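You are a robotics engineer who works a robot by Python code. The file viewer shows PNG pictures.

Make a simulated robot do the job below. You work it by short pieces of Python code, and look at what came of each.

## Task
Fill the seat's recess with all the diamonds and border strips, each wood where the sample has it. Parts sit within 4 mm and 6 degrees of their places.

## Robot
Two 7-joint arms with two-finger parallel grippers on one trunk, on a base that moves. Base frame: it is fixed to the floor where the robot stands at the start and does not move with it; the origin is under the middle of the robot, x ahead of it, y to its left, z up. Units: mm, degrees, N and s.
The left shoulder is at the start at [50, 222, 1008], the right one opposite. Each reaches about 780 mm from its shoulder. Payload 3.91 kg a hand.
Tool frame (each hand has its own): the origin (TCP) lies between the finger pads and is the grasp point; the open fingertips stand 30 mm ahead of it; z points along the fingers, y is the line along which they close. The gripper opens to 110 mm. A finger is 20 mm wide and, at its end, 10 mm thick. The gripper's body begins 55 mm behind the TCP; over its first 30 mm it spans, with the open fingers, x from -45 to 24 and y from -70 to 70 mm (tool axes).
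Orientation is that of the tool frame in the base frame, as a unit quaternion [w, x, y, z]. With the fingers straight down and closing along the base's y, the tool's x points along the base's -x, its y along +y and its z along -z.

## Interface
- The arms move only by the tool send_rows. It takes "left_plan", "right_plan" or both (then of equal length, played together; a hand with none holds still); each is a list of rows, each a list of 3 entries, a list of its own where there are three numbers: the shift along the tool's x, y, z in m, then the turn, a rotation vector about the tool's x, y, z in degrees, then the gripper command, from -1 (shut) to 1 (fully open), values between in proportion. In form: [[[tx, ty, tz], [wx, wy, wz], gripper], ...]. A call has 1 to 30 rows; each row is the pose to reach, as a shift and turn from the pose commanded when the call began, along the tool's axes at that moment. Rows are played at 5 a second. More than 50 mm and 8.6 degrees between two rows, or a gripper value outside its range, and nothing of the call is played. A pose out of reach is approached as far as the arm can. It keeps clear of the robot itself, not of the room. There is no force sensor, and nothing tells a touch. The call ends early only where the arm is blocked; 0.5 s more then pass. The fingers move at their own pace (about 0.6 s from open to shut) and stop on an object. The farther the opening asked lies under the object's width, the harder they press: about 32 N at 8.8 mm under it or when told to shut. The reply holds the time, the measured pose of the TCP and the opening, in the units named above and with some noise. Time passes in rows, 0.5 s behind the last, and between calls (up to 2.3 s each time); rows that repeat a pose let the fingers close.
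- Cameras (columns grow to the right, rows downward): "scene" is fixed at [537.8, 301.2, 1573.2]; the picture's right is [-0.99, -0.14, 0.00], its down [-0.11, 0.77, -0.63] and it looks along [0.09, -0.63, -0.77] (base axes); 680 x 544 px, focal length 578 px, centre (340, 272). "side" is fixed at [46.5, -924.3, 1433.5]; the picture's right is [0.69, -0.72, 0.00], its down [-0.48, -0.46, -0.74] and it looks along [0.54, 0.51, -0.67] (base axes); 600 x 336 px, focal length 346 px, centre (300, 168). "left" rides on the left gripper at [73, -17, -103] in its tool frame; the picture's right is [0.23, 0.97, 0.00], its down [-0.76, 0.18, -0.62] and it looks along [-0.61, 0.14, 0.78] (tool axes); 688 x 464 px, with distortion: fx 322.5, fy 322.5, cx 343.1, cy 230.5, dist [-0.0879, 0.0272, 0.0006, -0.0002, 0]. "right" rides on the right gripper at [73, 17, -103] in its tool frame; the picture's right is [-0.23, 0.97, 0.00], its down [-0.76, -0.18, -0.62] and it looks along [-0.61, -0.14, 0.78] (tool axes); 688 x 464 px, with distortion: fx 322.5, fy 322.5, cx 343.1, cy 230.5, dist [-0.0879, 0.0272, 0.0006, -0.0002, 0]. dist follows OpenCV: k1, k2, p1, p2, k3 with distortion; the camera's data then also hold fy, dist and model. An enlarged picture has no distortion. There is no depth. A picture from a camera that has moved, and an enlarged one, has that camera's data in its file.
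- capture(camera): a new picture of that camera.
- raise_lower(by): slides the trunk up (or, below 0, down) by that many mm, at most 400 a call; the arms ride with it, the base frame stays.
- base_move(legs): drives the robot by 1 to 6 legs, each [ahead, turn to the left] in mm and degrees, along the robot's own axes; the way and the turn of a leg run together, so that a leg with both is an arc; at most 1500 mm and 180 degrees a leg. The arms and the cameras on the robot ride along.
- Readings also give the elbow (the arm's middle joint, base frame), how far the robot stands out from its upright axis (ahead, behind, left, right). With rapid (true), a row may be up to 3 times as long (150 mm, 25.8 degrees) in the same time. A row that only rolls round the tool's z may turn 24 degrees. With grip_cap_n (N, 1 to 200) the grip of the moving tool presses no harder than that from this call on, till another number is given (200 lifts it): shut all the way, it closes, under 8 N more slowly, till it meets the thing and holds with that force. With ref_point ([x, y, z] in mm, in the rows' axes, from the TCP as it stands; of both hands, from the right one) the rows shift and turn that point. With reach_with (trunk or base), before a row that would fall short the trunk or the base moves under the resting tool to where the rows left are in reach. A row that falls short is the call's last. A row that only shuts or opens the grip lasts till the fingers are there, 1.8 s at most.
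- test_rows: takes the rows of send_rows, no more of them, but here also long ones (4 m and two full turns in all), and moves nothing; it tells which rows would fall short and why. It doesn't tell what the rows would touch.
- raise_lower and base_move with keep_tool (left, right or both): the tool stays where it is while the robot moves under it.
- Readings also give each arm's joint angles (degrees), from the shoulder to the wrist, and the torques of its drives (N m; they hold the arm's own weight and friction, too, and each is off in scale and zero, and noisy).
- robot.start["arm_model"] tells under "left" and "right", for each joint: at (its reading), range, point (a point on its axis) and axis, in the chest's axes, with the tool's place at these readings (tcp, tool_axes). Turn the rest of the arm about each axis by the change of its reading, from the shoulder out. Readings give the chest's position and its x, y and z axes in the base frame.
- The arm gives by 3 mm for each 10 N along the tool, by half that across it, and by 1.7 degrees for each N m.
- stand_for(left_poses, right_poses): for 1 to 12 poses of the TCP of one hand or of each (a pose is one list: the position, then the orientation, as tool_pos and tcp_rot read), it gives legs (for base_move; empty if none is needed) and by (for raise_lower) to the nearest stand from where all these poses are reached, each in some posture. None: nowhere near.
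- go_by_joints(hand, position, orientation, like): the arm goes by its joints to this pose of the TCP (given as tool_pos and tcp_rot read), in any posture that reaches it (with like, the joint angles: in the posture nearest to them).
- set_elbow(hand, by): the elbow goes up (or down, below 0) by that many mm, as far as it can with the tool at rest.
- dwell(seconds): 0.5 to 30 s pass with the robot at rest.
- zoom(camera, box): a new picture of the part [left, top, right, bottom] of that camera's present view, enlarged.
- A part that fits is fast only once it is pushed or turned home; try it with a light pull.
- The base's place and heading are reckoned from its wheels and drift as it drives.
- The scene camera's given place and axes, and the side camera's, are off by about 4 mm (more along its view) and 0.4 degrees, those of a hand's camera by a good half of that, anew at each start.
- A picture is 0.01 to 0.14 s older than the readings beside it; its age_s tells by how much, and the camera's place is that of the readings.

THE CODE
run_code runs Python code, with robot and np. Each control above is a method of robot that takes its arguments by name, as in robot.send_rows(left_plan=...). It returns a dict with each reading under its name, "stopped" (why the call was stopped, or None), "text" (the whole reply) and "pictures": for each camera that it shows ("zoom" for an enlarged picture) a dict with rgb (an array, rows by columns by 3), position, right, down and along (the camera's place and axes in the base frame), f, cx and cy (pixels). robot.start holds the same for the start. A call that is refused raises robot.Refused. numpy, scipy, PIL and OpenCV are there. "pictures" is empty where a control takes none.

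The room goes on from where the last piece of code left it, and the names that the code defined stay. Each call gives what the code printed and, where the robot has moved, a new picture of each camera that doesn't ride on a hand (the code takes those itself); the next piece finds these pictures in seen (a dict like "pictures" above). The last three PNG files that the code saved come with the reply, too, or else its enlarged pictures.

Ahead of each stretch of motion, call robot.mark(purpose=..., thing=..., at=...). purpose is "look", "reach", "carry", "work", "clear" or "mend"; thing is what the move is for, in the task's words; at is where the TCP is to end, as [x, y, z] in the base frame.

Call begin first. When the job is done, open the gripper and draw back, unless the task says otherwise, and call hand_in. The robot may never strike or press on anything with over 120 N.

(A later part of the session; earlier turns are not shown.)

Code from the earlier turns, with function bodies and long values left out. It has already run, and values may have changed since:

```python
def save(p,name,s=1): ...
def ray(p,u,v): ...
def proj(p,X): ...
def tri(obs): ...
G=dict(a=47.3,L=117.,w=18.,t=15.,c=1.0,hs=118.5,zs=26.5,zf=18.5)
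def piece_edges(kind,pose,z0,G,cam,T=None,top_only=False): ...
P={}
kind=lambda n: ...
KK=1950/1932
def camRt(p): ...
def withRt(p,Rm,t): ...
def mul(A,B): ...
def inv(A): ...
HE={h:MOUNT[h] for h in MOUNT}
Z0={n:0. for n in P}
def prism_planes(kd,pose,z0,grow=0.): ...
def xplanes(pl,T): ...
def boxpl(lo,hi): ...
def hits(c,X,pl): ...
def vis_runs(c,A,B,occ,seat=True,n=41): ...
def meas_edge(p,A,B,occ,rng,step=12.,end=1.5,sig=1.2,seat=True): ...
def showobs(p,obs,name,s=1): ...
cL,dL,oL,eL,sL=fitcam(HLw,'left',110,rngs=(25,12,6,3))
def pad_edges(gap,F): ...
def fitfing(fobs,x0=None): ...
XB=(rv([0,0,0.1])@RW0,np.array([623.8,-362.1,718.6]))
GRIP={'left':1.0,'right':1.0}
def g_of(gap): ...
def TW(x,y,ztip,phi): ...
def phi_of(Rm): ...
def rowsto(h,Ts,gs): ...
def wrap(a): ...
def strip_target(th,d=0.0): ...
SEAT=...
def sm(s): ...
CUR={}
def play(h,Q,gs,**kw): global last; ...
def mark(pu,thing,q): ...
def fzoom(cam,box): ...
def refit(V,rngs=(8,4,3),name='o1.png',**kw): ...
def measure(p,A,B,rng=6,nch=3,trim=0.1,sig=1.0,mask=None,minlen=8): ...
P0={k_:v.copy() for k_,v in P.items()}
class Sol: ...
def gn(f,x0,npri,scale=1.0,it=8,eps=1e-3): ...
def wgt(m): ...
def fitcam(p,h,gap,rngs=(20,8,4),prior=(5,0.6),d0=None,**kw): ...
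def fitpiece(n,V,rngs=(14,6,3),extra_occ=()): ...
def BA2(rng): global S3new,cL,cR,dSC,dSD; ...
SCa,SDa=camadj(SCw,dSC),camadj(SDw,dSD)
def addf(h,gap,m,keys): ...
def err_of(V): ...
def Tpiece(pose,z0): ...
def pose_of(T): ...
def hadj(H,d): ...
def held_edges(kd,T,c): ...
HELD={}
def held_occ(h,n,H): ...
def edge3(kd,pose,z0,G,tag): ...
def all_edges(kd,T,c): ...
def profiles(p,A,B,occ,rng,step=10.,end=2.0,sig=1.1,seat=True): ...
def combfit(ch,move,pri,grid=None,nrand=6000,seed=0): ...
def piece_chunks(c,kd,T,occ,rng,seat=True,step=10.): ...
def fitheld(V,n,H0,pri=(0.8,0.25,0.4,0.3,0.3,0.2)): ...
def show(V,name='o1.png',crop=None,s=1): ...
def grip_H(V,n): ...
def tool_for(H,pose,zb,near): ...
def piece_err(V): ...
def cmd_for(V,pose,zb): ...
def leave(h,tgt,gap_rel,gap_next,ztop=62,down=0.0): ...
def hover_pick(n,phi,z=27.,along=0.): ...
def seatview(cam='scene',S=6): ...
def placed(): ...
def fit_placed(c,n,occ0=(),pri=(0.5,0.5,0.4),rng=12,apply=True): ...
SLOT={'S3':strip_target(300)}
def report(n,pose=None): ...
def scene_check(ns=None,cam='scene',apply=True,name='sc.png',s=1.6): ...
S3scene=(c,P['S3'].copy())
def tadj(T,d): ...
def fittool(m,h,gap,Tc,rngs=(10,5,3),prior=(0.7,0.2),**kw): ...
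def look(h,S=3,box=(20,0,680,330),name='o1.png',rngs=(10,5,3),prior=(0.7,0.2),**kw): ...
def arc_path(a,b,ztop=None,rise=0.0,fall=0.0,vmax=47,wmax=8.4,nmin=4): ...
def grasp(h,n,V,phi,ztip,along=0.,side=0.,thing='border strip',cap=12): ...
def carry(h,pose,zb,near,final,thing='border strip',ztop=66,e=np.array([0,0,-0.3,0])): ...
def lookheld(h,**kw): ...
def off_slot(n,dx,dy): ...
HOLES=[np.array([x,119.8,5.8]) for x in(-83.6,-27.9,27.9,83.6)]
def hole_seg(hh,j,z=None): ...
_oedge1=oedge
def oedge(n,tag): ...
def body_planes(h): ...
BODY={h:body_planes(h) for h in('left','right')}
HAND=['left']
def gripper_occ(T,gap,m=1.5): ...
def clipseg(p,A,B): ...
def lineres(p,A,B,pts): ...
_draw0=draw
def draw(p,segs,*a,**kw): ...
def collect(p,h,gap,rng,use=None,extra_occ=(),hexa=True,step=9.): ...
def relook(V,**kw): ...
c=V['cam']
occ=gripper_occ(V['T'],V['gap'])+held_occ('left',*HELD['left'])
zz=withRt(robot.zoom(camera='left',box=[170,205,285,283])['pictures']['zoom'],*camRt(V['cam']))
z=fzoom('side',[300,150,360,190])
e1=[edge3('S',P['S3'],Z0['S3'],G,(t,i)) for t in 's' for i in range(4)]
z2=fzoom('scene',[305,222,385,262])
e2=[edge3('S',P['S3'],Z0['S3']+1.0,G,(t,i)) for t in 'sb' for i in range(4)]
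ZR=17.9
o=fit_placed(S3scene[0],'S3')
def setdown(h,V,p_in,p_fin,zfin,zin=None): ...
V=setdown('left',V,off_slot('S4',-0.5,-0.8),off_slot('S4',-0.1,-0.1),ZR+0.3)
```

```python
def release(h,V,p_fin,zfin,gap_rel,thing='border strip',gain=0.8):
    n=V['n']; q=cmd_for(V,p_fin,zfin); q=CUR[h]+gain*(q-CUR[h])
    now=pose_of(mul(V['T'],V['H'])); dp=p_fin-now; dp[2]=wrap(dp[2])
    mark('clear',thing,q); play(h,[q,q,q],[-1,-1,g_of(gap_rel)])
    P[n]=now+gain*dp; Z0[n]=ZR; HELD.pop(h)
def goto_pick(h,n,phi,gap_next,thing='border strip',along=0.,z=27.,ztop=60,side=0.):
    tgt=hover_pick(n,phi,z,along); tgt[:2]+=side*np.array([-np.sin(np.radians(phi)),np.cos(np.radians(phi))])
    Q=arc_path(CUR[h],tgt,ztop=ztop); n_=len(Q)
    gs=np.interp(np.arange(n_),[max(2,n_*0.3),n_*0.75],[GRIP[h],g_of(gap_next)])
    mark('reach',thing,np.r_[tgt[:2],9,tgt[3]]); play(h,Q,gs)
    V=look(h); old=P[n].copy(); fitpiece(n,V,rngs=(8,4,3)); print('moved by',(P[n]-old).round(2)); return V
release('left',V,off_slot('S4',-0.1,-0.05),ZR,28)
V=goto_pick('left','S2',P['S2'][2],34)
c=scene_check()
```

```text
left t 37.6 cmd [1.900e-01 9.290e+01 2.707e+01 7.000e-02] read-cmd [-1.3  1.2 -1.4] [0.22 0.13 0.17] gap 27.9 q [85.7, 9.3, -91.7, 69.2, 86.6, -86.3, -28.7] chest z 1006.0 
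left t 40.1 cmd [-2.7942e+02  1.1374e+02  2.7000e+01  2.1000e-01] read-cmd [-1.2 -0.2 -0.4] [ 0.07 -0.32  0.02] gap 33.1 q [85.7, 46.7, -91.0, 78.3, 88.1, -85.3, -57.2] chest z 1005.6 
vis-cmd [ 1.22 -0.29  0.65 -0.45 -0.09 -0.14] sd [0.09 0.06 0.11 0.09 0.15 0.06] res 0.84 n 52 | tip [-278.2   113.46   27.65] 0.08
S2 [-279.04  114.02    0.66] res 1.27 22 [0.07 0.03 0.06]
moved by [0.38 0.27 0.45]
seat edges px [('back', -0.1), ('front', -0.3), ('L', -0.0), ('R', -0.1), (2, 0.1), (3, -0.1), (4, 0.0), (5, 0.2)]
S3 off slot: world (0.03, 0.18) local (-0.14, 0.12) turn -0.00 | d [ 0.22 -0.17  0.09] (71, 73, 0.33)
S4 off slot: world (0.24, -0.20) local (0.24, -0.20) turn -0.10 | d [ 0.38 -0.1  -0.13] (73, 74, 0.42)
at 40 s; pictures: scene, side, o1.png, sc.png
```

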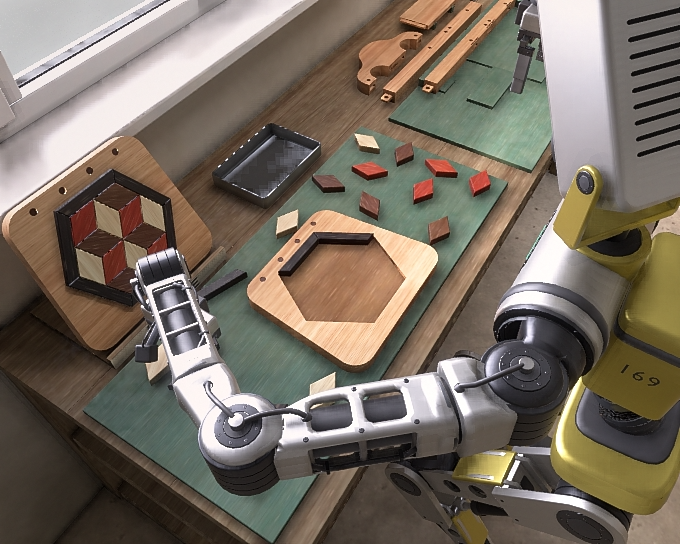

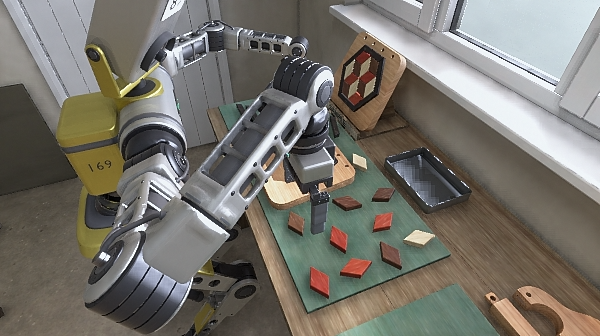

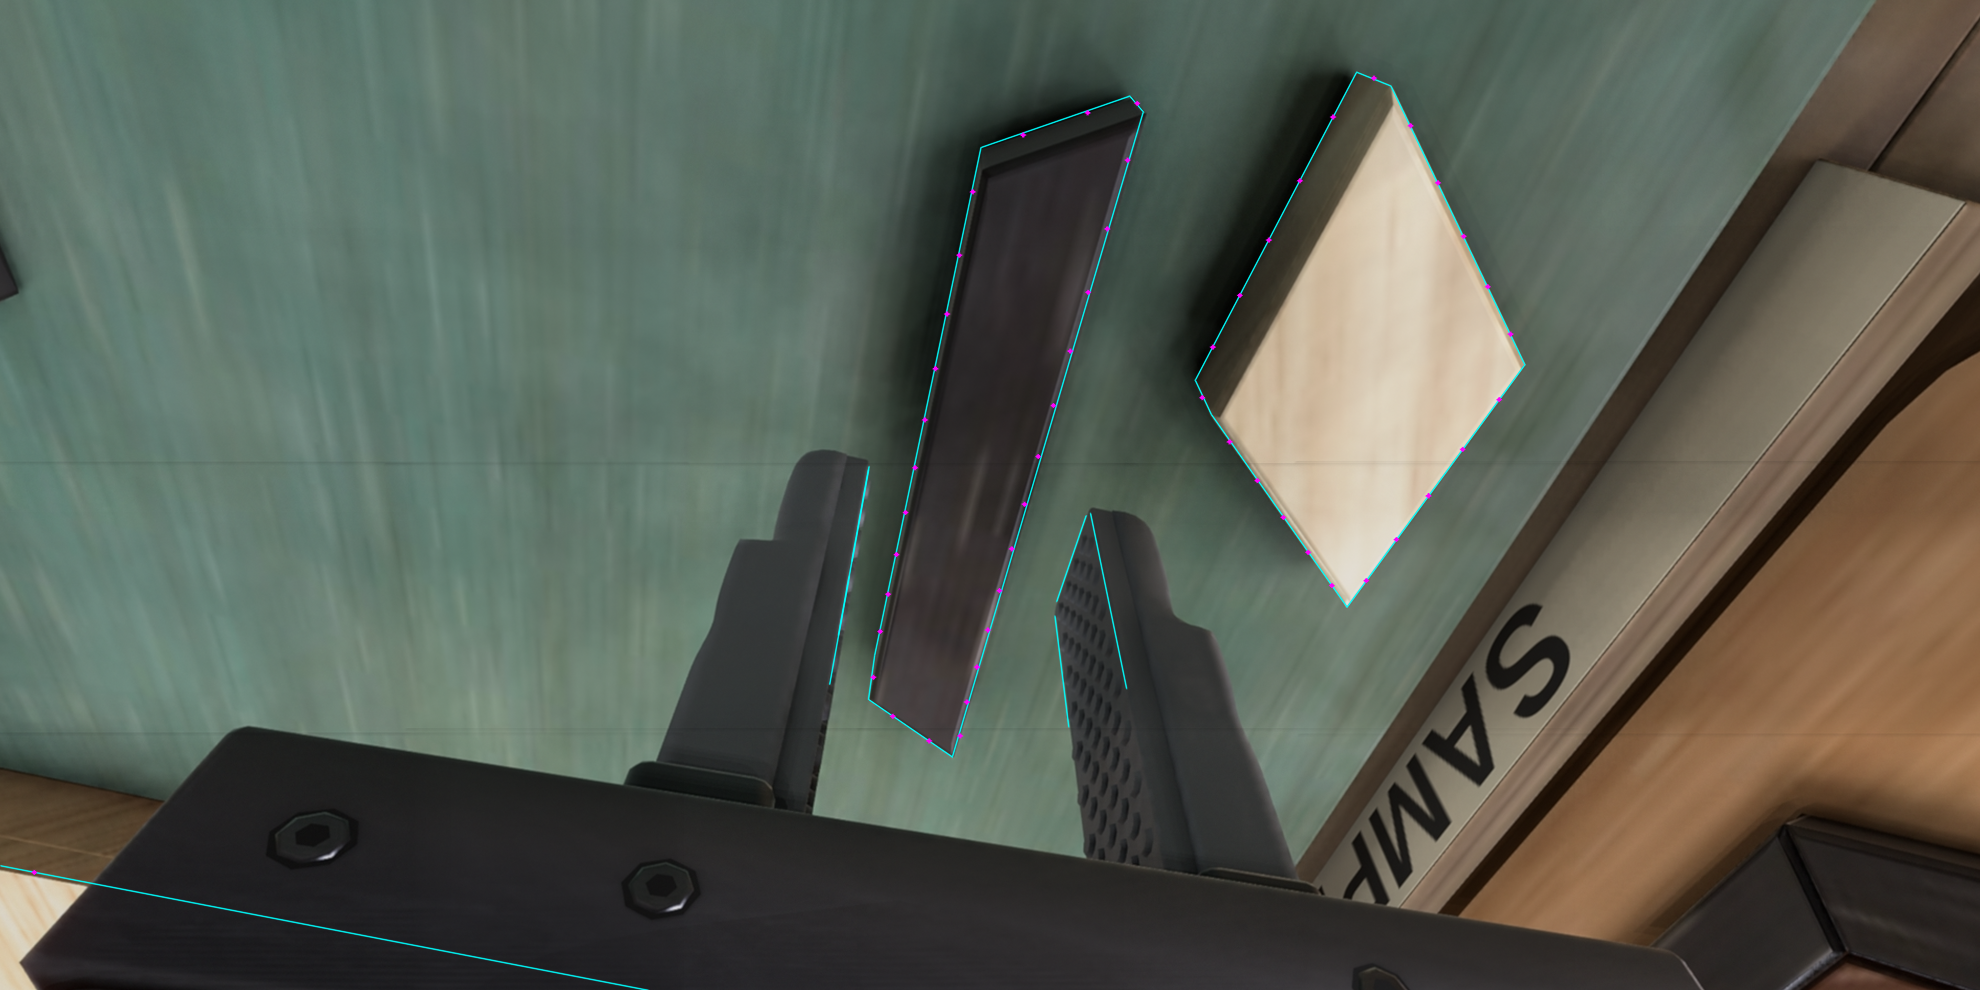

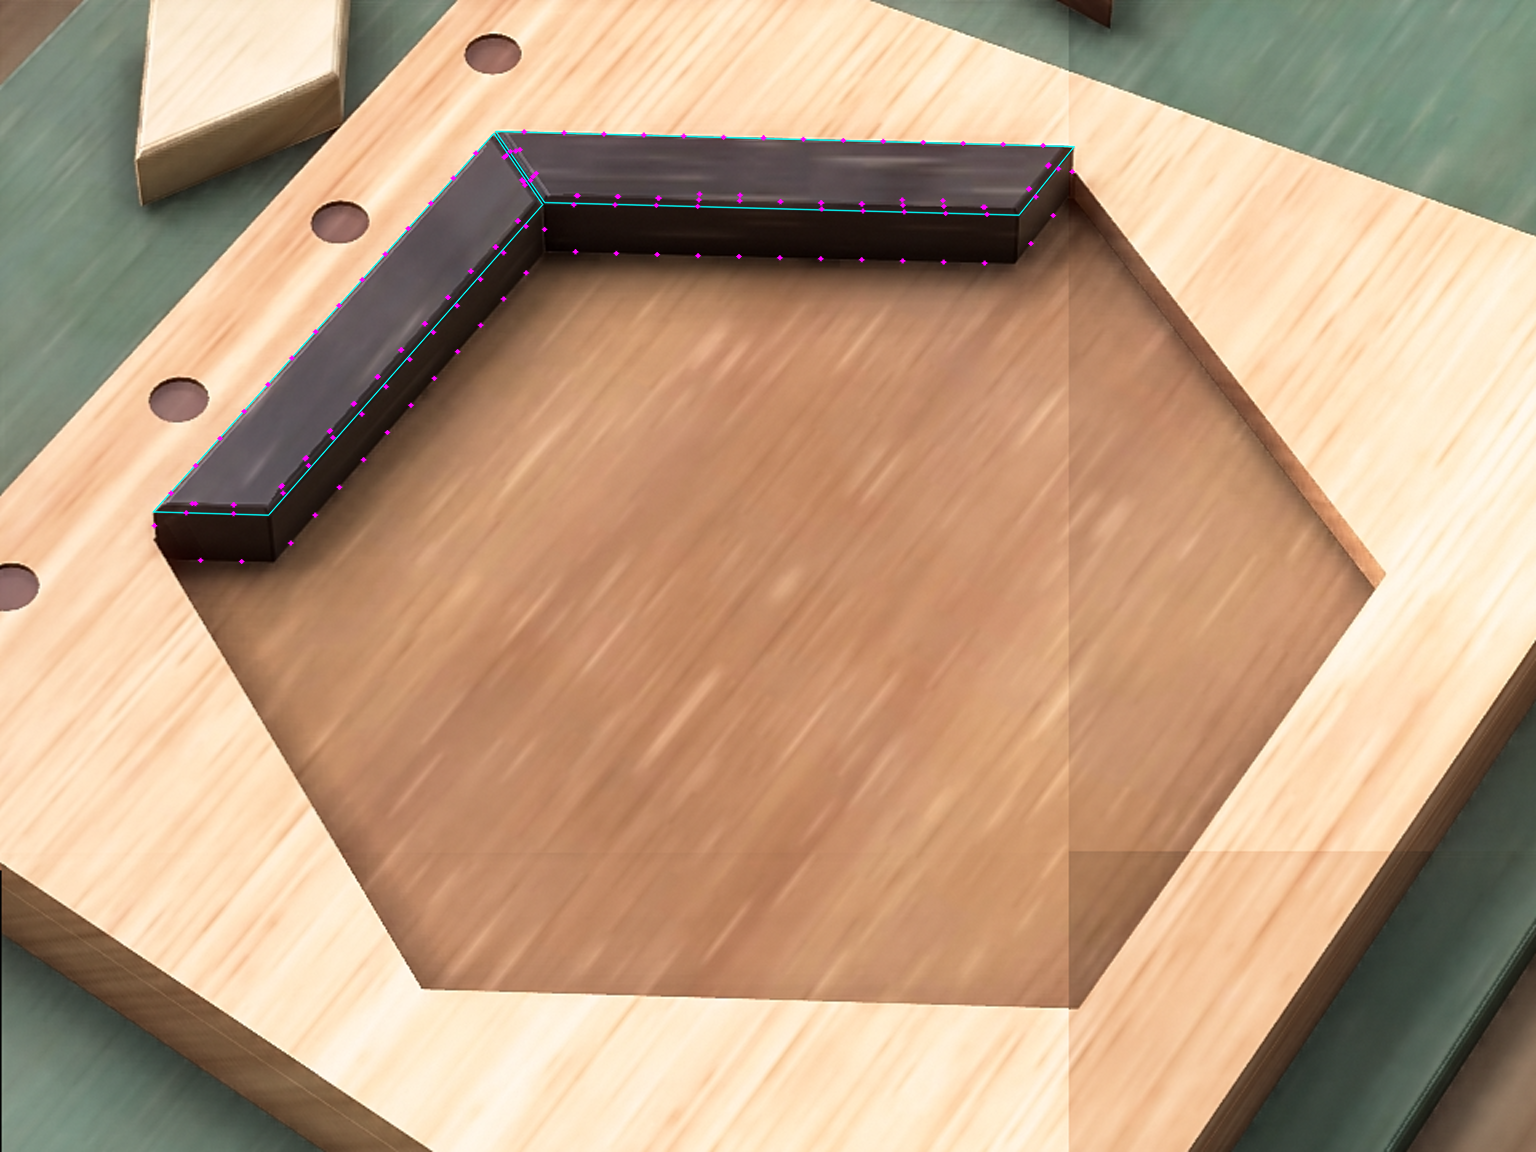

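```python
_pe0=piece_edges
def piece_edges(kd,pose,z0,G,cam,T=None,top_only=False):
    E=_pe0(kd,pose,z0,G,cam,T)
    if T is not None: return E
    out=[]
    for t,a,b in E:
        if t[0]=='b':   # skip bottom edges of faces seen at a grazing angle
            m=(a+b)/2; q=proj(cam,m+[0,0,G['t']-G['c']])
            if abs(lineres(cam,a,b,q[None])[0])<9: continue
        out.append((t,a,b))
    return out
P['S2']=P0['S2'].copy(); relook(V); fitpiece('S2',V,rngs=(4,3))
V=grasp('left','S2',V,P['S2'][2],9.0)
SLOT['S2']=strip_target(60)
V=carry('left',off_slot('S2',-0.7,-1.0),38.5,60,(SLOT['S2'],ZR))
```

```text
vis-cmd [ 1.42  0.05  0.21 -0.38 -0.24 -0.02] sd [0.09 0.06 0.13 0.09 0.16 0.07] res 0.33 n 38
S2 [-279.71  113.67    0.28] res 0.51 18 [0.07 0.03 0.05]
left t 42.8 cmd [-281.13  113.62    8.79    0.3 ] read-cmd [-0.2 -0.4 -0.2] [ 0.07 -0.32 -0.07] gap 19.1 q [83.6, 46.7, -91.2, 77.7, 87.1, -83.2, -57.6] chest z 1005.6 
vis-cmd [ 0.49 -0.68 -0.44 -0.05 -0.02 -0.15] sd [0.1  0.11 0.27 0.18 0.18 0.1 ] res 0.12 n 22 | tip [-280.63  112.94    8.35] 0.15
held d [-0.34 -0.03 -0.03  0.05  0.09 -0.13] sd [0.03 0.02 0.05 0.14 0.18 0.05] (67, 72, 0.62) | in W [-279.39  112.89    0.28] z 0.03 tilt [0.07 0.1 ]
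H [-1.24 -0.04 38.32]
13 rows
left t 46.4 cmd [-81.03  44.54  47.12  59.87] read-cmd [-1.   0.7 -1.6] [-0.11  0.01  0.13] gap 19.1 q [87.7, 28.3, -91.5, 93.9, 87.9, -87.5, 36.6] chest z 1008.7 
vis-cmd [ 0.37  0.42 -0.56 -0.02 -0.18  0.08] sd [0.09 0.15 0.21 0.09 0.06 0.03] res 0.2 n 25 | tip [-80.67  44.96  46.56] 59.95
held d [ 0.02 -0.02 -0.02 -0.1   0.08  0.01] sd [0.03 0.02 0.05 0.16 0.19 0.05] (63, 71, 0.44) | in W [-80.    45.97  60.06] z 38.26 tilt [-0.06  0.14]
S2 off slot: world (0.89, -0.73) local (-0.19, -1.14) turn 0.06
at 46 s; pictures: scene, side, o1.png
```

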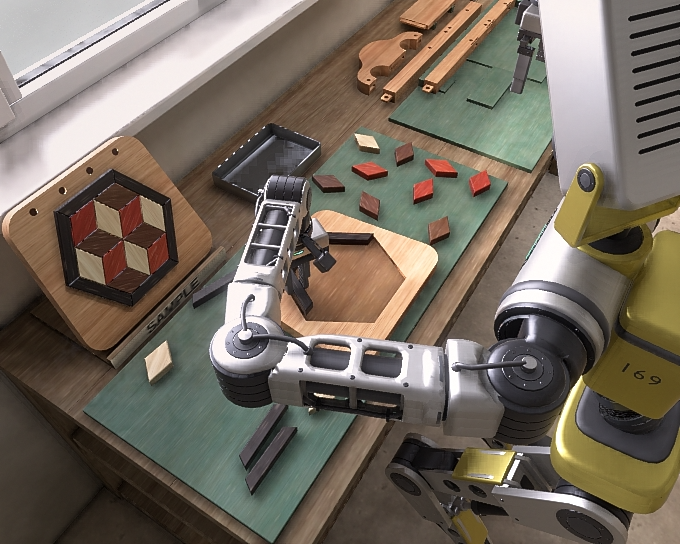

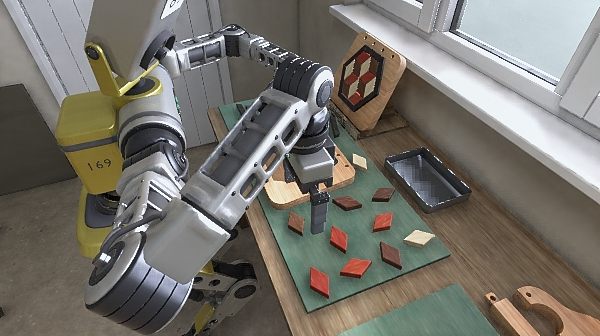

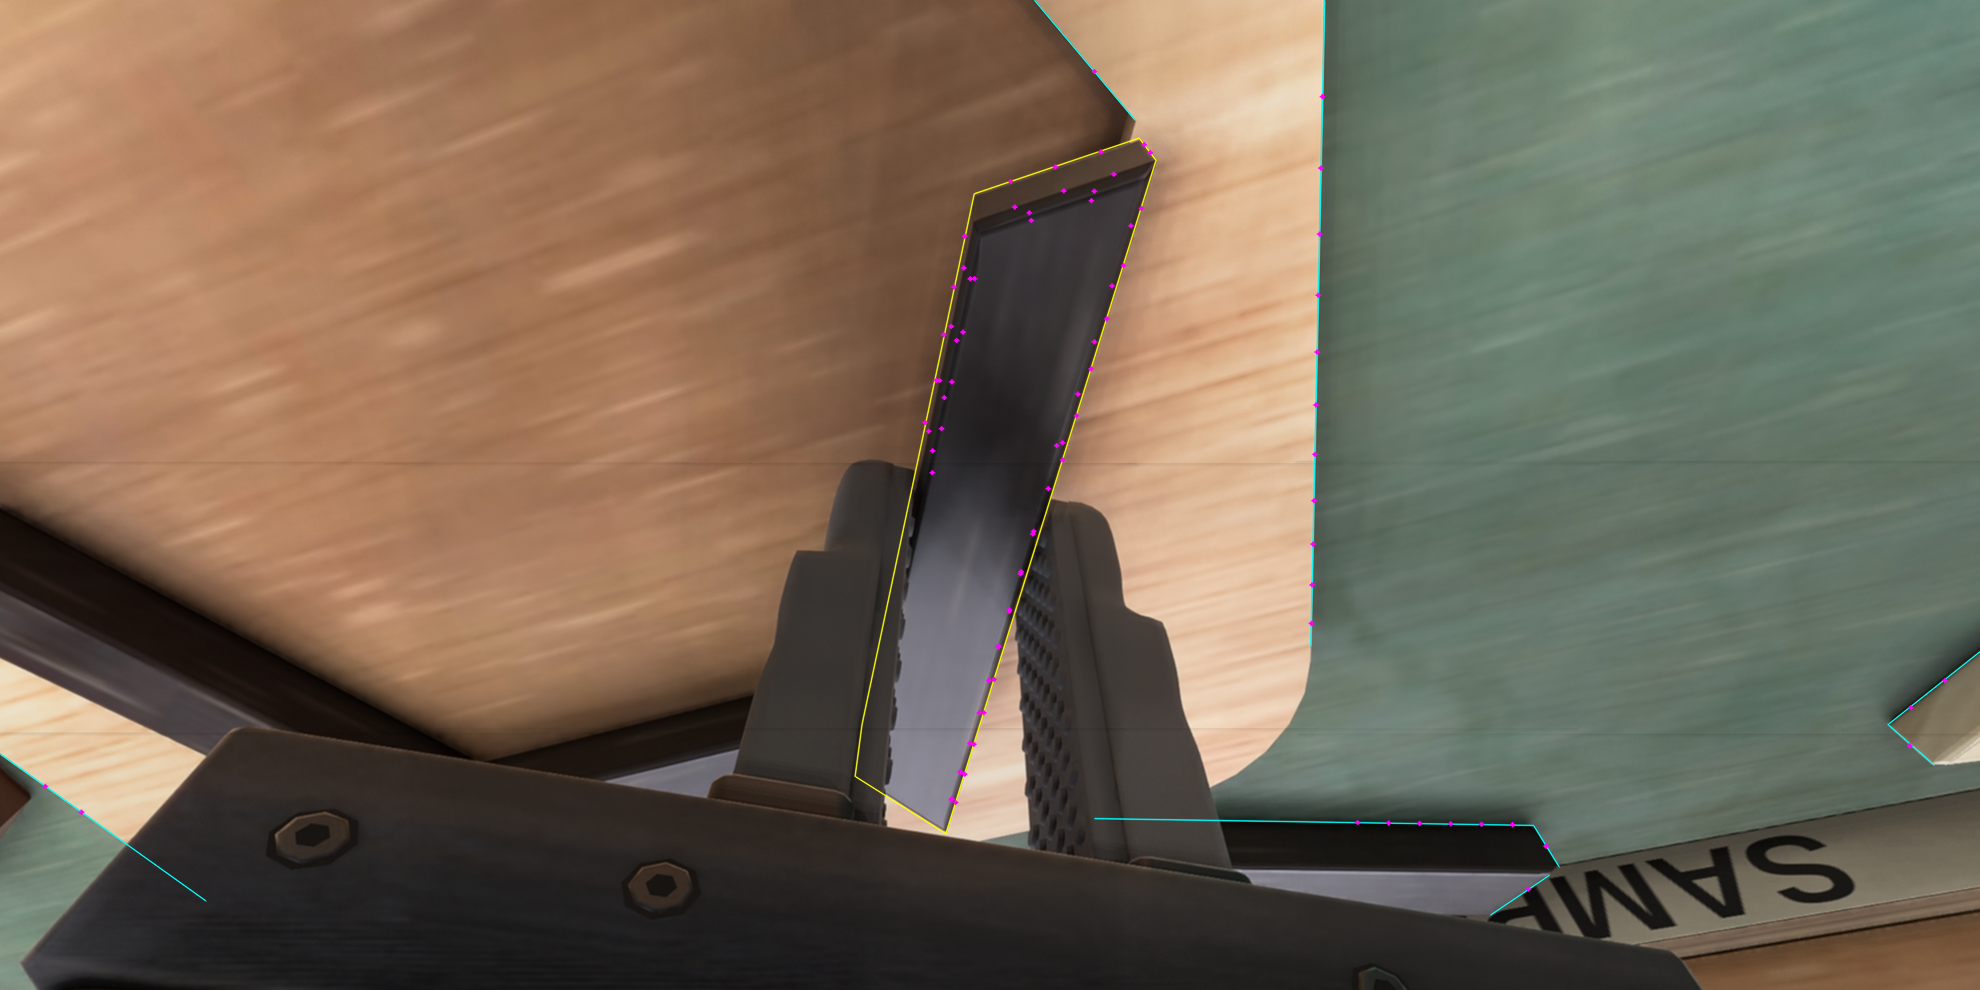

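```python
def arc_path(a,b,ztop=None,rise=0.0,fall=0.0,vmax=47,wmax=8.4,nmin=4):
    a=np.array(a,float); b=np.array(b,float)
    for n in range(nmin,31):
        t=np.arange(n+1.); r0,f0=(1.6,2.0) if ztop is not None else (0,fall*n)
        if n-r0-f0<1: continue
        u=np.clip((t-r0)/(n-r0-f0),0,1); e=min(0.5,2.5/(n-r0-f0))
        hp=np.where(u<e,u*u/(2*e*(1-e)),np.where(u>1-e,1-(1-u)**2/(2*e*(1-e)),(u-e/2)/(1-e)))
        Q=a+hp[:,None]*(b-a)
        if ztop is None: Q[:,2]=a[2]+(b[2]-a[2])*sm(t/n)
        else: Q[:,2]=ztop+(a[2]-ztop)*(1-sm(t/3.6))+(b[2]-ztop)*sm((t-n+4.2)/4.2)
        dQ=np.diff(Q,axis=0)
        if n>=(8 if ztop is not None else nmin) and np.linalg.norm(dQ[:,:3],axis=1).max()<=vmax and np.abs(dQ[:,3]).max()<=wmax: return Q[1:]
    raise ValueError('too long')
V=setdown('left',V,off_slot('S2',-0.5,-0.8),off_slot('S2',-0.1,-0.2),ZR+0.4)
```

```text
left t 47.7 cmd [-81.77  45.08  27.16  59.8 ] read-cmd [ 0.6 -0.4 -1. ] [-0.11  0.01  0.2 ] gap 19.1 q [85.6, 28.1, -92.4, 93.3, 86.0, -85.7, 36.4] chest z 1008.8 
vis-cmd [ 1.19  0.06 -0.07 -0.05 -0.09  0.09] sd [0.13 0.25 0.35 0.1  0.1  0.04] res 0.06 n 20 | tip [-80.59  45.14  27.09] 59.9
held d [ 0.   -0.   -0.   -0.35 -0.11  0.04] sd [0.04 0.02 0.05 0.14 0.22 0.05] (65, 71, 0.51) | in W [-79.98  46.2   59.97] z 18.79 tilt [ 0.27 -0.11]
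S2 off slot: world (0.91, -0.50) local (0.02, -1.03) turn -0.03
at 48 s; pictures: scene, side, o1.png
```

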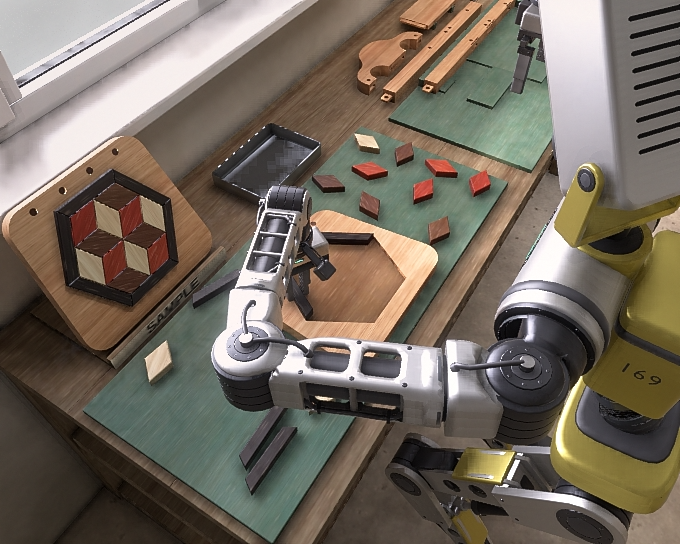

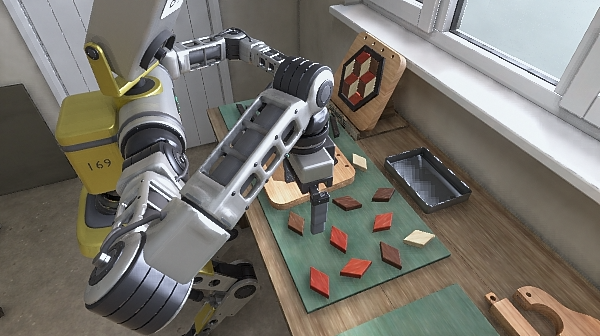

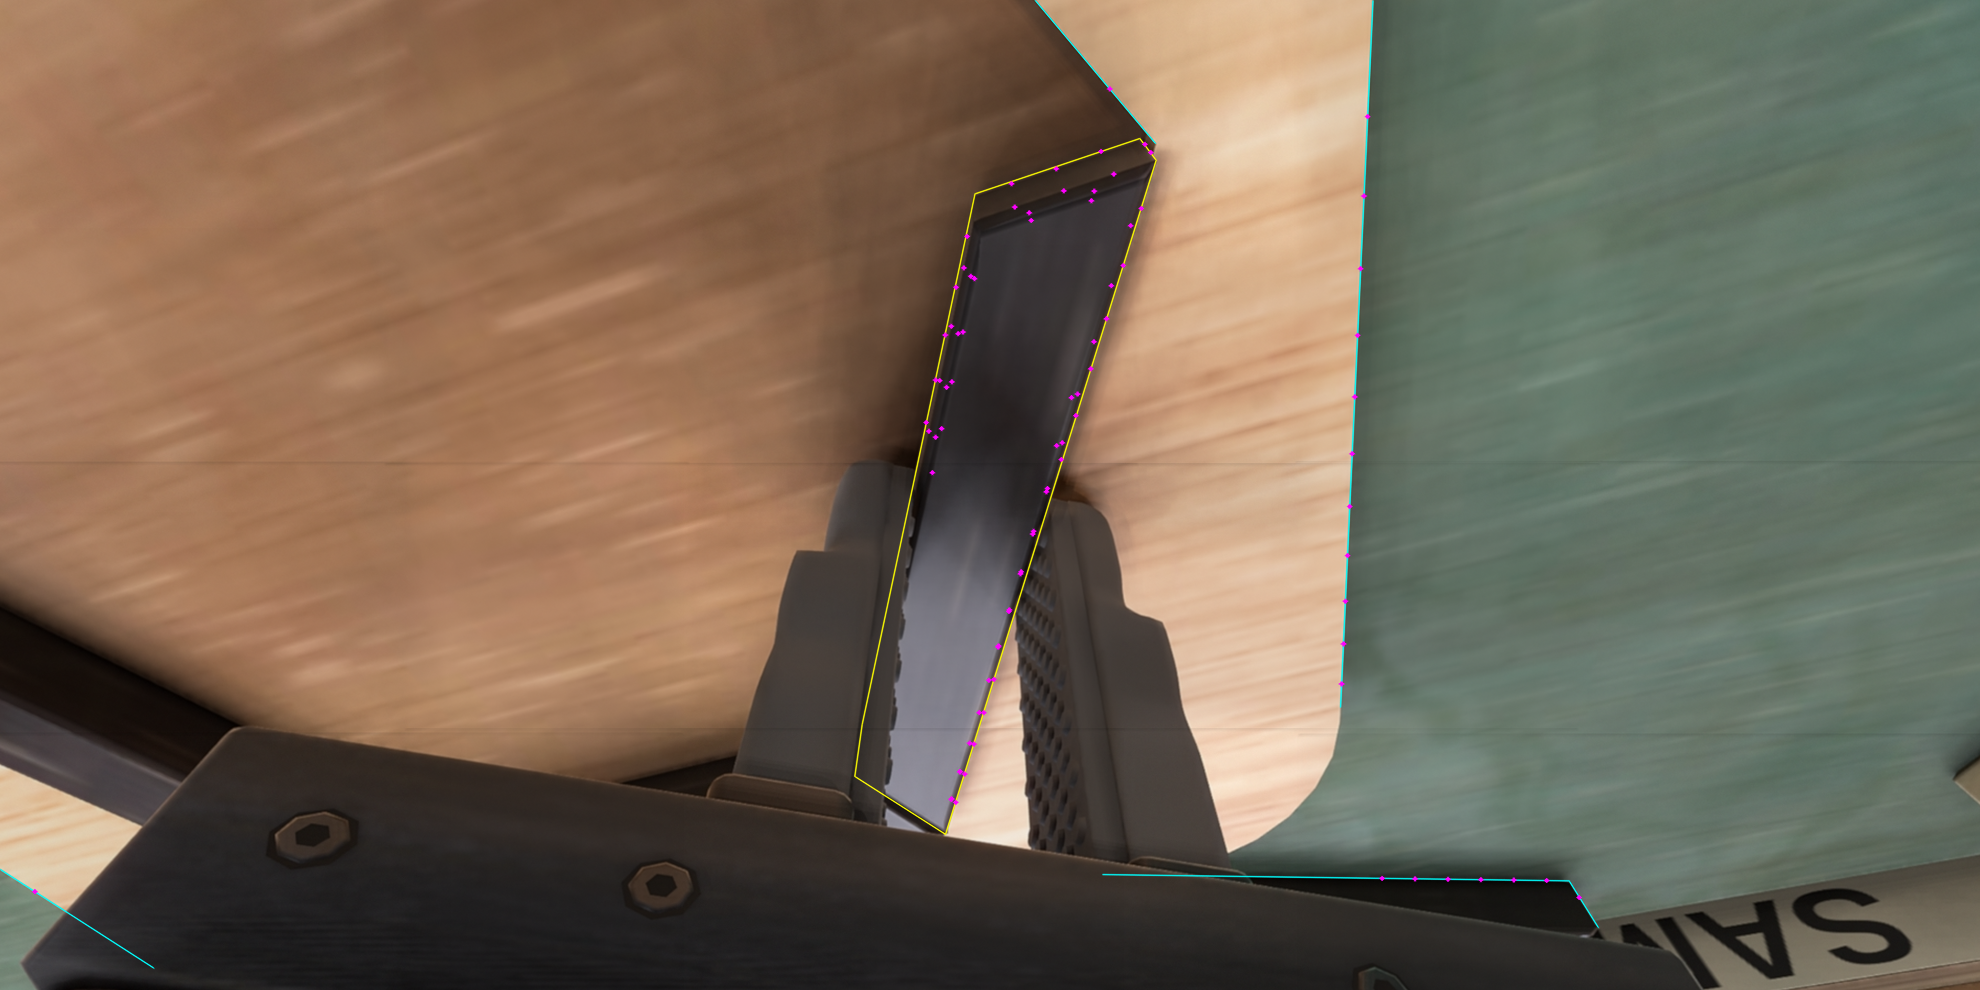

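```python
HELD['left']=('S2',V['H'])
q=cmd_for(V,off_slot('S2',0.0,0.15),ZR+0.3)
play('left',[q,q],-1)
V=lookheld('left')
```

```text
left t 48.2 cmd [-82.8   45.64  26.57  59.83] read-cmd [-0.3  0.2 -0.6] [-0.24 -0.1   0.07] gap 19.1 q [85.5, 28.2, -92.4, 93.2, 86.1, -85.7, 36.1] chest z 1008.8 
vis-cmd [ 1.13  0.06 -0.26 -0.04 -0.01  0.02] sd [0.14 0.28 0.52 0.11 0.17 0.04] res 0.08 n 18 | tip [-81.67  45.71  26.31] 59.85
held d [-0.14 -0.02 -0.01 -0.23 -0.5   0.08] sd [0.04 0.02 0.05 0.14 0.2  0.05] (65, 71, 0.6) | in W [-80.97  46.98  59.85] z 18.04 tilt [ 0.3  -0.67]
S2 off slot: world (-0.08, 0.28) local (0.20, 0.21) turn -0.15
at 48 s; pictures: scene, side, o1.png
```

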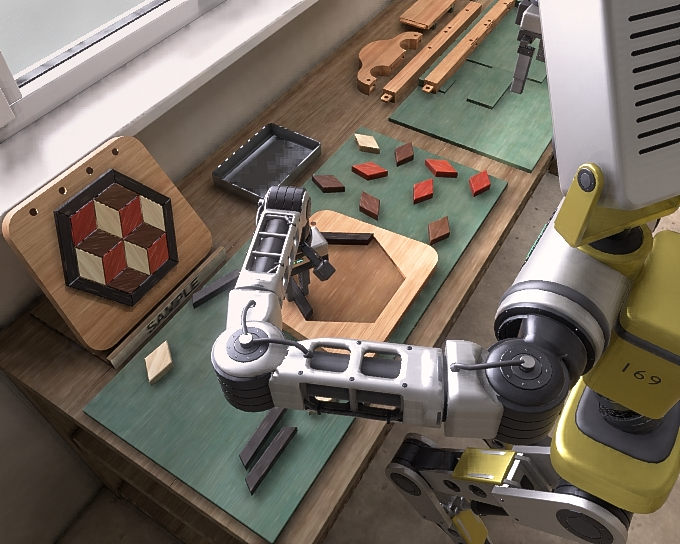

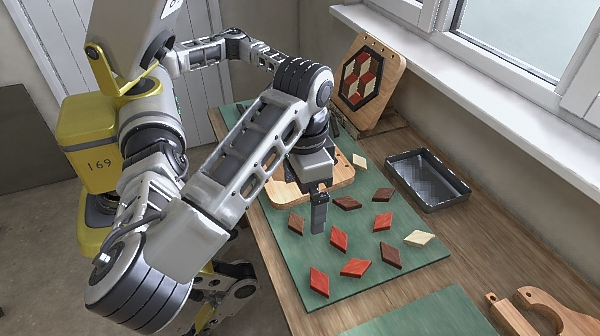

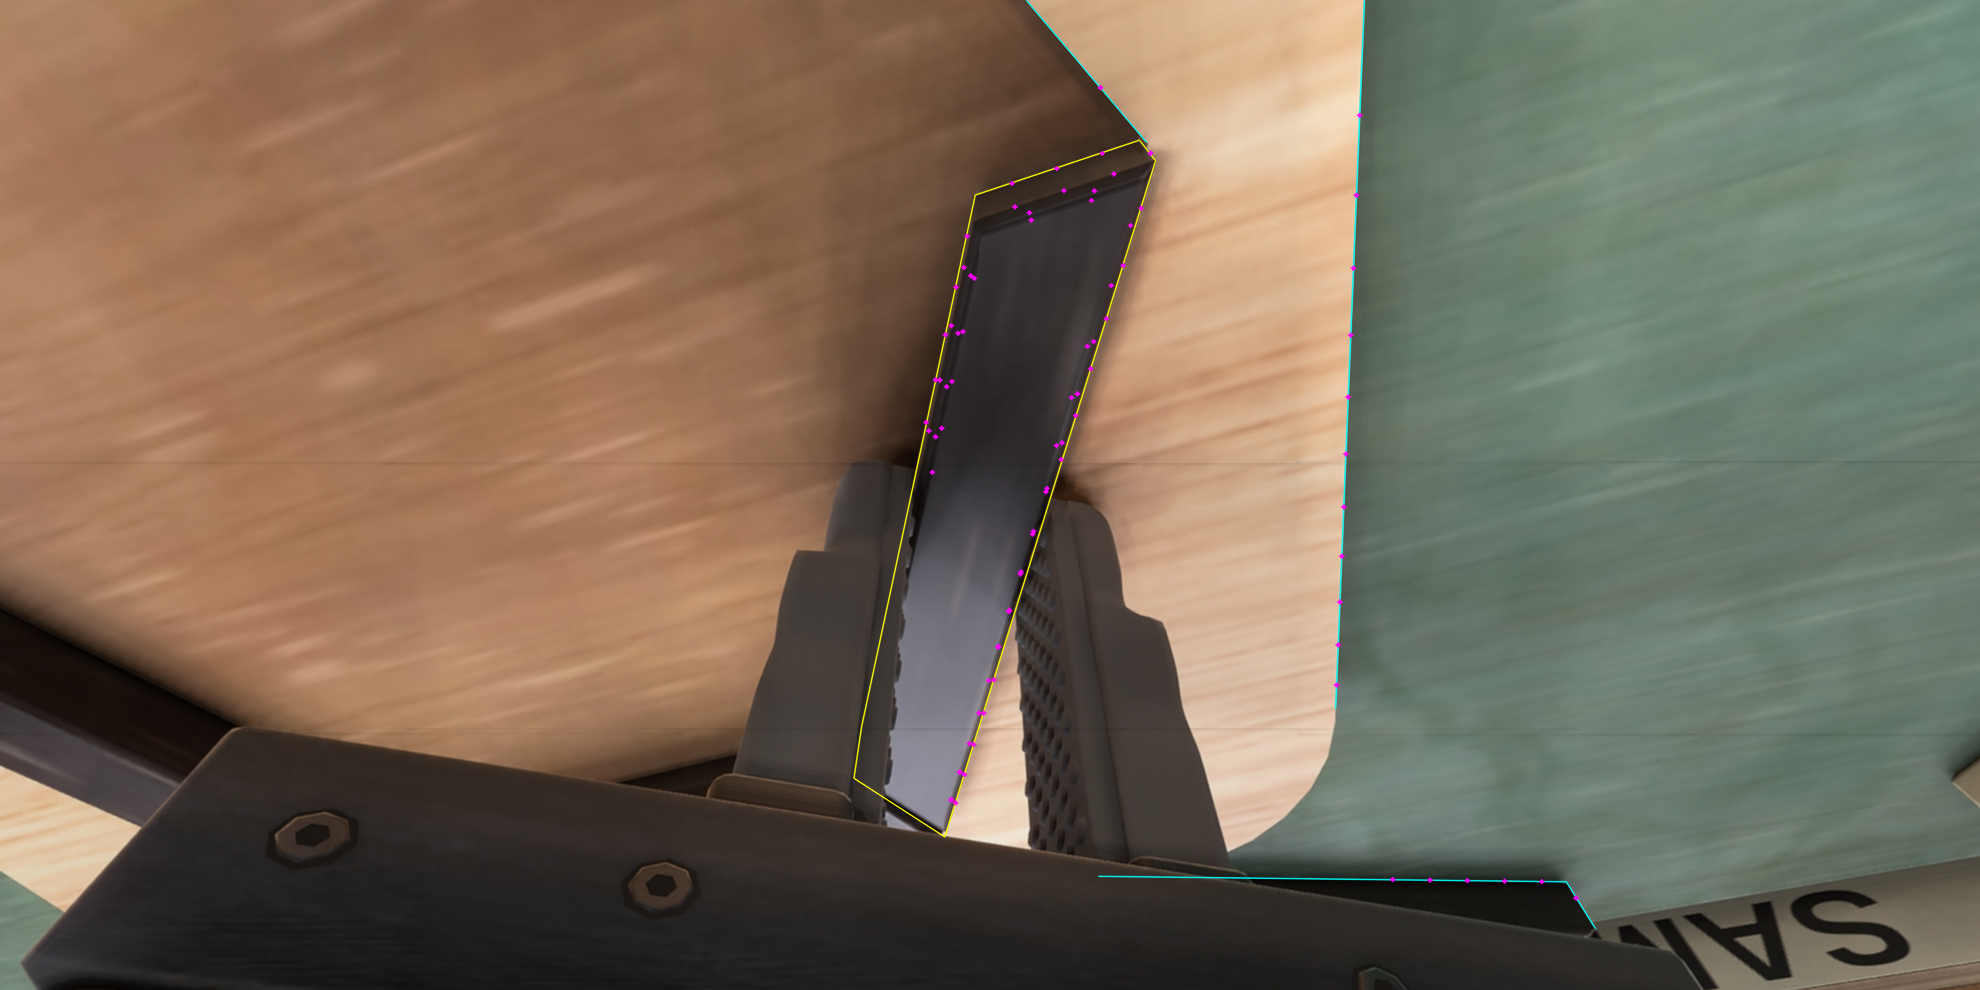

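```python
for a,b in [((240,706),(669,158)),((201,389),(797,70)),((8,925),(590,77)),((470,632),(686,269))]:
    X,e=tri([(SCa,a[0]*KK,a[1]*KK),(SDa,*b)]); print(X.round(1),np.round(e,1))
```

```text
[-145.1  266.6   42.5] [0.9 0.9]
[-84.2 316.5 132.4] [2.9 2.9]
[-264.8  265.4   43.8] [0.3 0.3]
[-55.3 234.1  16.8] [0.1 0.1]
at 48 s; pictures: none, as the robot has not moved
```

```python
def letgo(h,V,gap_rel,thing='border strip'):
    n=V['n']; q=CUR[h].copy(); mark('clear',thing,q); play(h,[q],[g_of(gap_rel)])
    P[n]=pose_of(mul(V['T'],V['H'])); Z0[n]=ZR; HELD.pop(h)
letgo('left',V,28)
V=goto_pick('left','S1',P['S1'][2]-180,32)
```

```text
left t 49.3 cmd [-82.8   45.64  26.57  59.83] read-cmd [-0.1  1.8 -1.1] [ 0.11 -0.01  0.22] gap 28.4 q [85.5, 28.3, -92.5, 93.5, 85.6, -85.6, 36.5] chest z 1008.7 
left t 53.4 cmd [-133.27  188.62   27.    -18.13] read-cmd [-0.6 -0.5 -0.3] [ 0.01 -0.16 -0.17] gap 33.4 q [85.3, 14.0, -89.4, 44.2, 87.4, -86.3, -77.1] chest z 1007.9 
vis-cmd [ 0.17 -0.15  0.16  0.1  -0.12 -0.17] sd [0.23 0.08 0.37 0.15 0.16 0.08] res 0.19 n 21 | tip [-133.11  188.46   27.16] -18.3
S1 [-133.34  188.63  161.87] res 0.32 14 [0.09 0.04 0.07]
moved by [-0.07  0.01  0.  ]
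at 53 s; pictures: scene, side, o1.png
```

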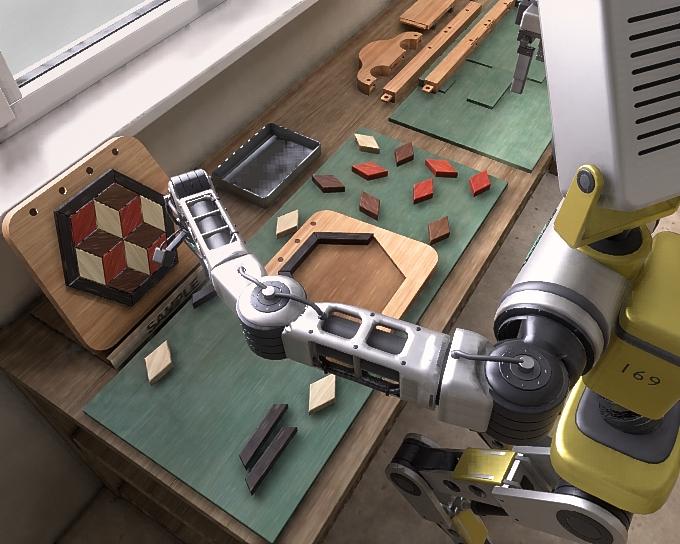

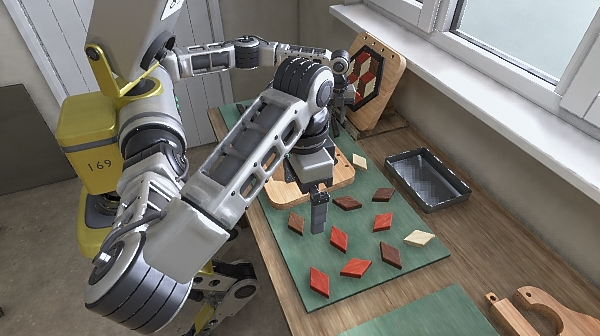

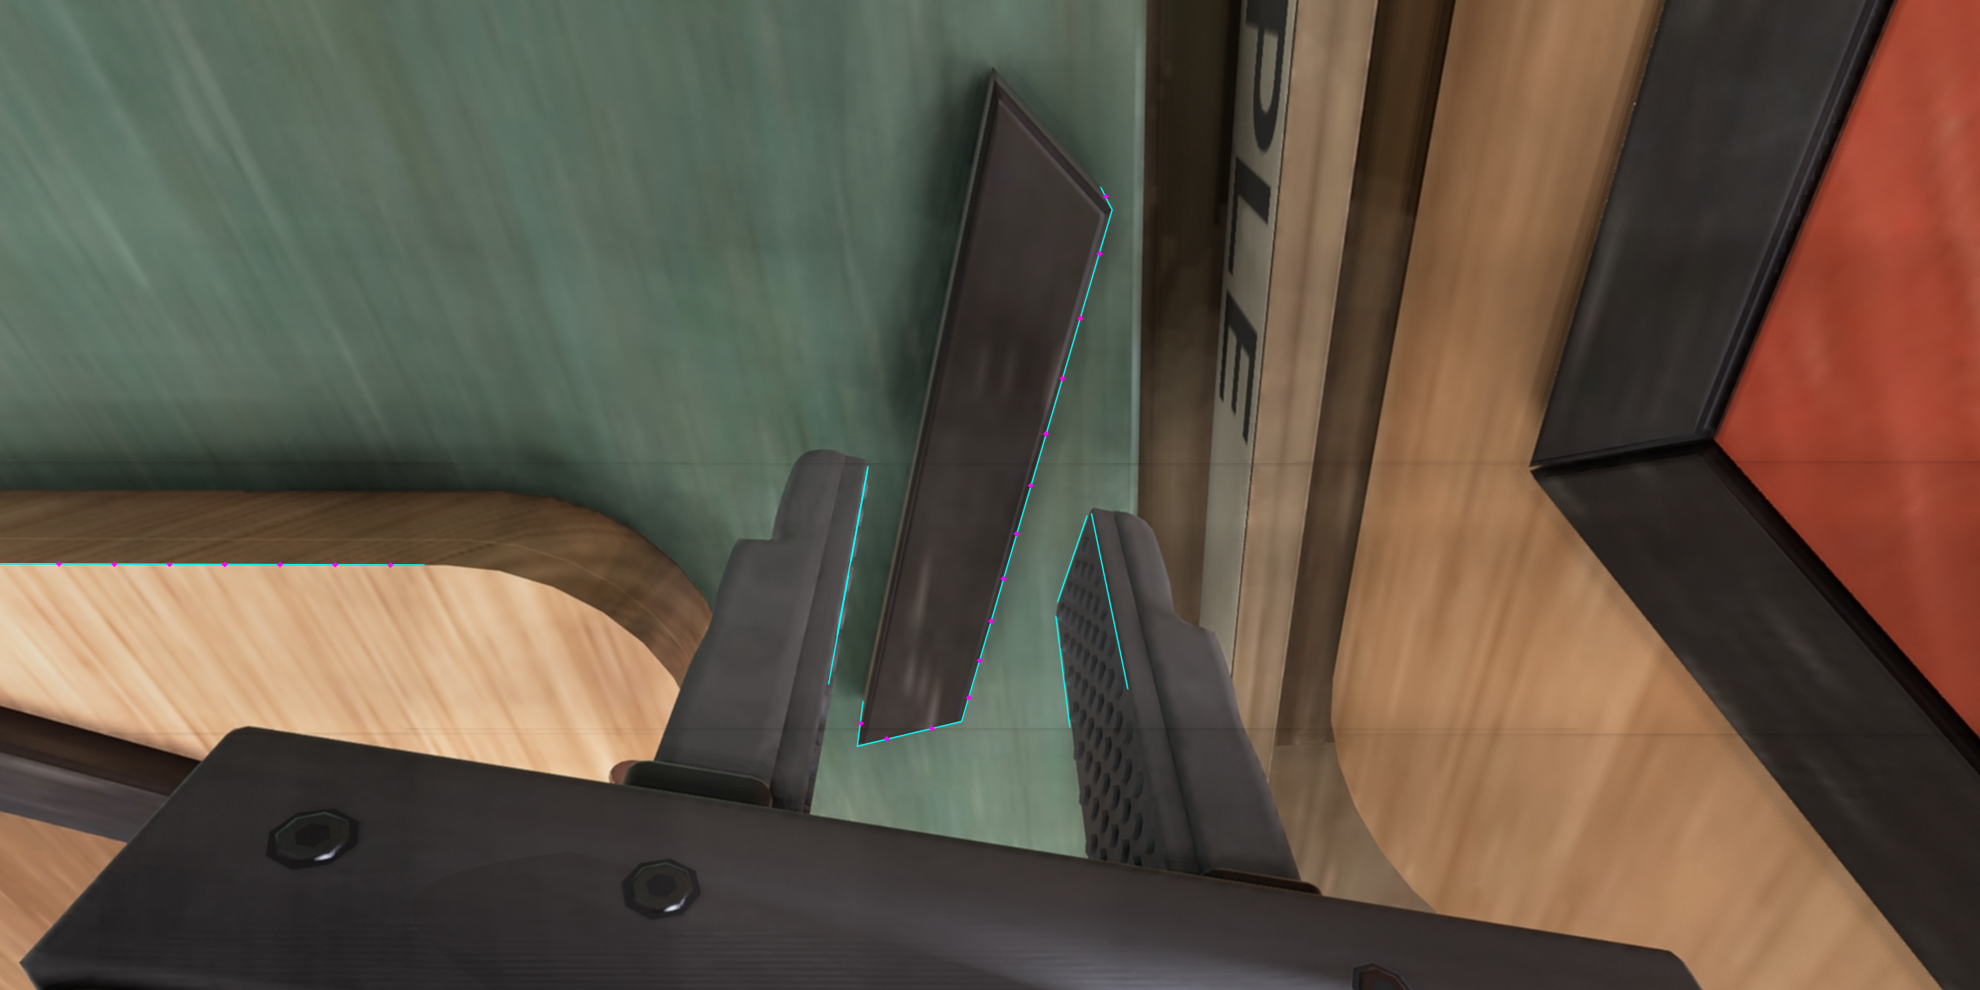

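```python
V=grasp('left','S1',V,P['S1'][2]-180,9.0)
SLOT['S1']=strip_target(120)
V=carry('left',off_slot('S1',-0.7,-1.0),38.5,-60,(SLOT['S1'],ZR))
```

```text
left t 56.0 cmd [-133.51  188.78    8.84  -17.96] read-cmd [-2.5  1.1 -2.2] [-0.07 -0.25  0.01] gap 19.1 q [83.4, 13.3, -89.5, 42.5, 86.5, -84.7, -77.6] chest z 1008.0 
vis-cmd [-0.41  0.04 -0.29  0.03 -0.01 -0.04] sd [0.46 0.7  0.59 0.18 0.2  0.15] res 0.04 n 5 | tip [-133.92  188.82    8.54] -18.0
held d [ 0.07 -0.   -0.01 -0.27 -0.1  -0.03] sd [0.04 0.03 0.05 0.12 0.14 0.04] (69, 73, 0.34) | in W [-133.36  188.7   162.03] z 0.01 tilt [-0.19 -0.26]
H [-0.57  0.05 38.53]
12 rows
left t 59.4 cmd [-80.   -46.34  47.33 -60.03] read-cmd [-0.2  1.6 -1.8] [-0.05  0.1   0.01] gap 19.1 q [87.8, 33.7, -92.4, 115.8, 86.8, -87.6, -66.9] chest z 1009.0 
vis-cmd [ 0.23  1.11 -0.81 -0.02  0.05 -0.02] sd [0.08 0.18 0.23 0.12 0.08 0.04] res 0.15 n 32 | tip [-79.77 -45.23  46.52] -60.05
held d [ 0.03  0.01 -0.03  0.06  0.15 -0.01] sd [0.03 0.03 0.05 0.12 0.16 0.04] (64, 73, 0.38) | in W [-79.48 -45.65 119.99] z 38.02 tilt [-0.1  -0.12]
S1 off slot: world (1.40, 1.05) local (0.21, -1.74) turn -0.01
at 59 s; pictures: scene, side, o1.png
```

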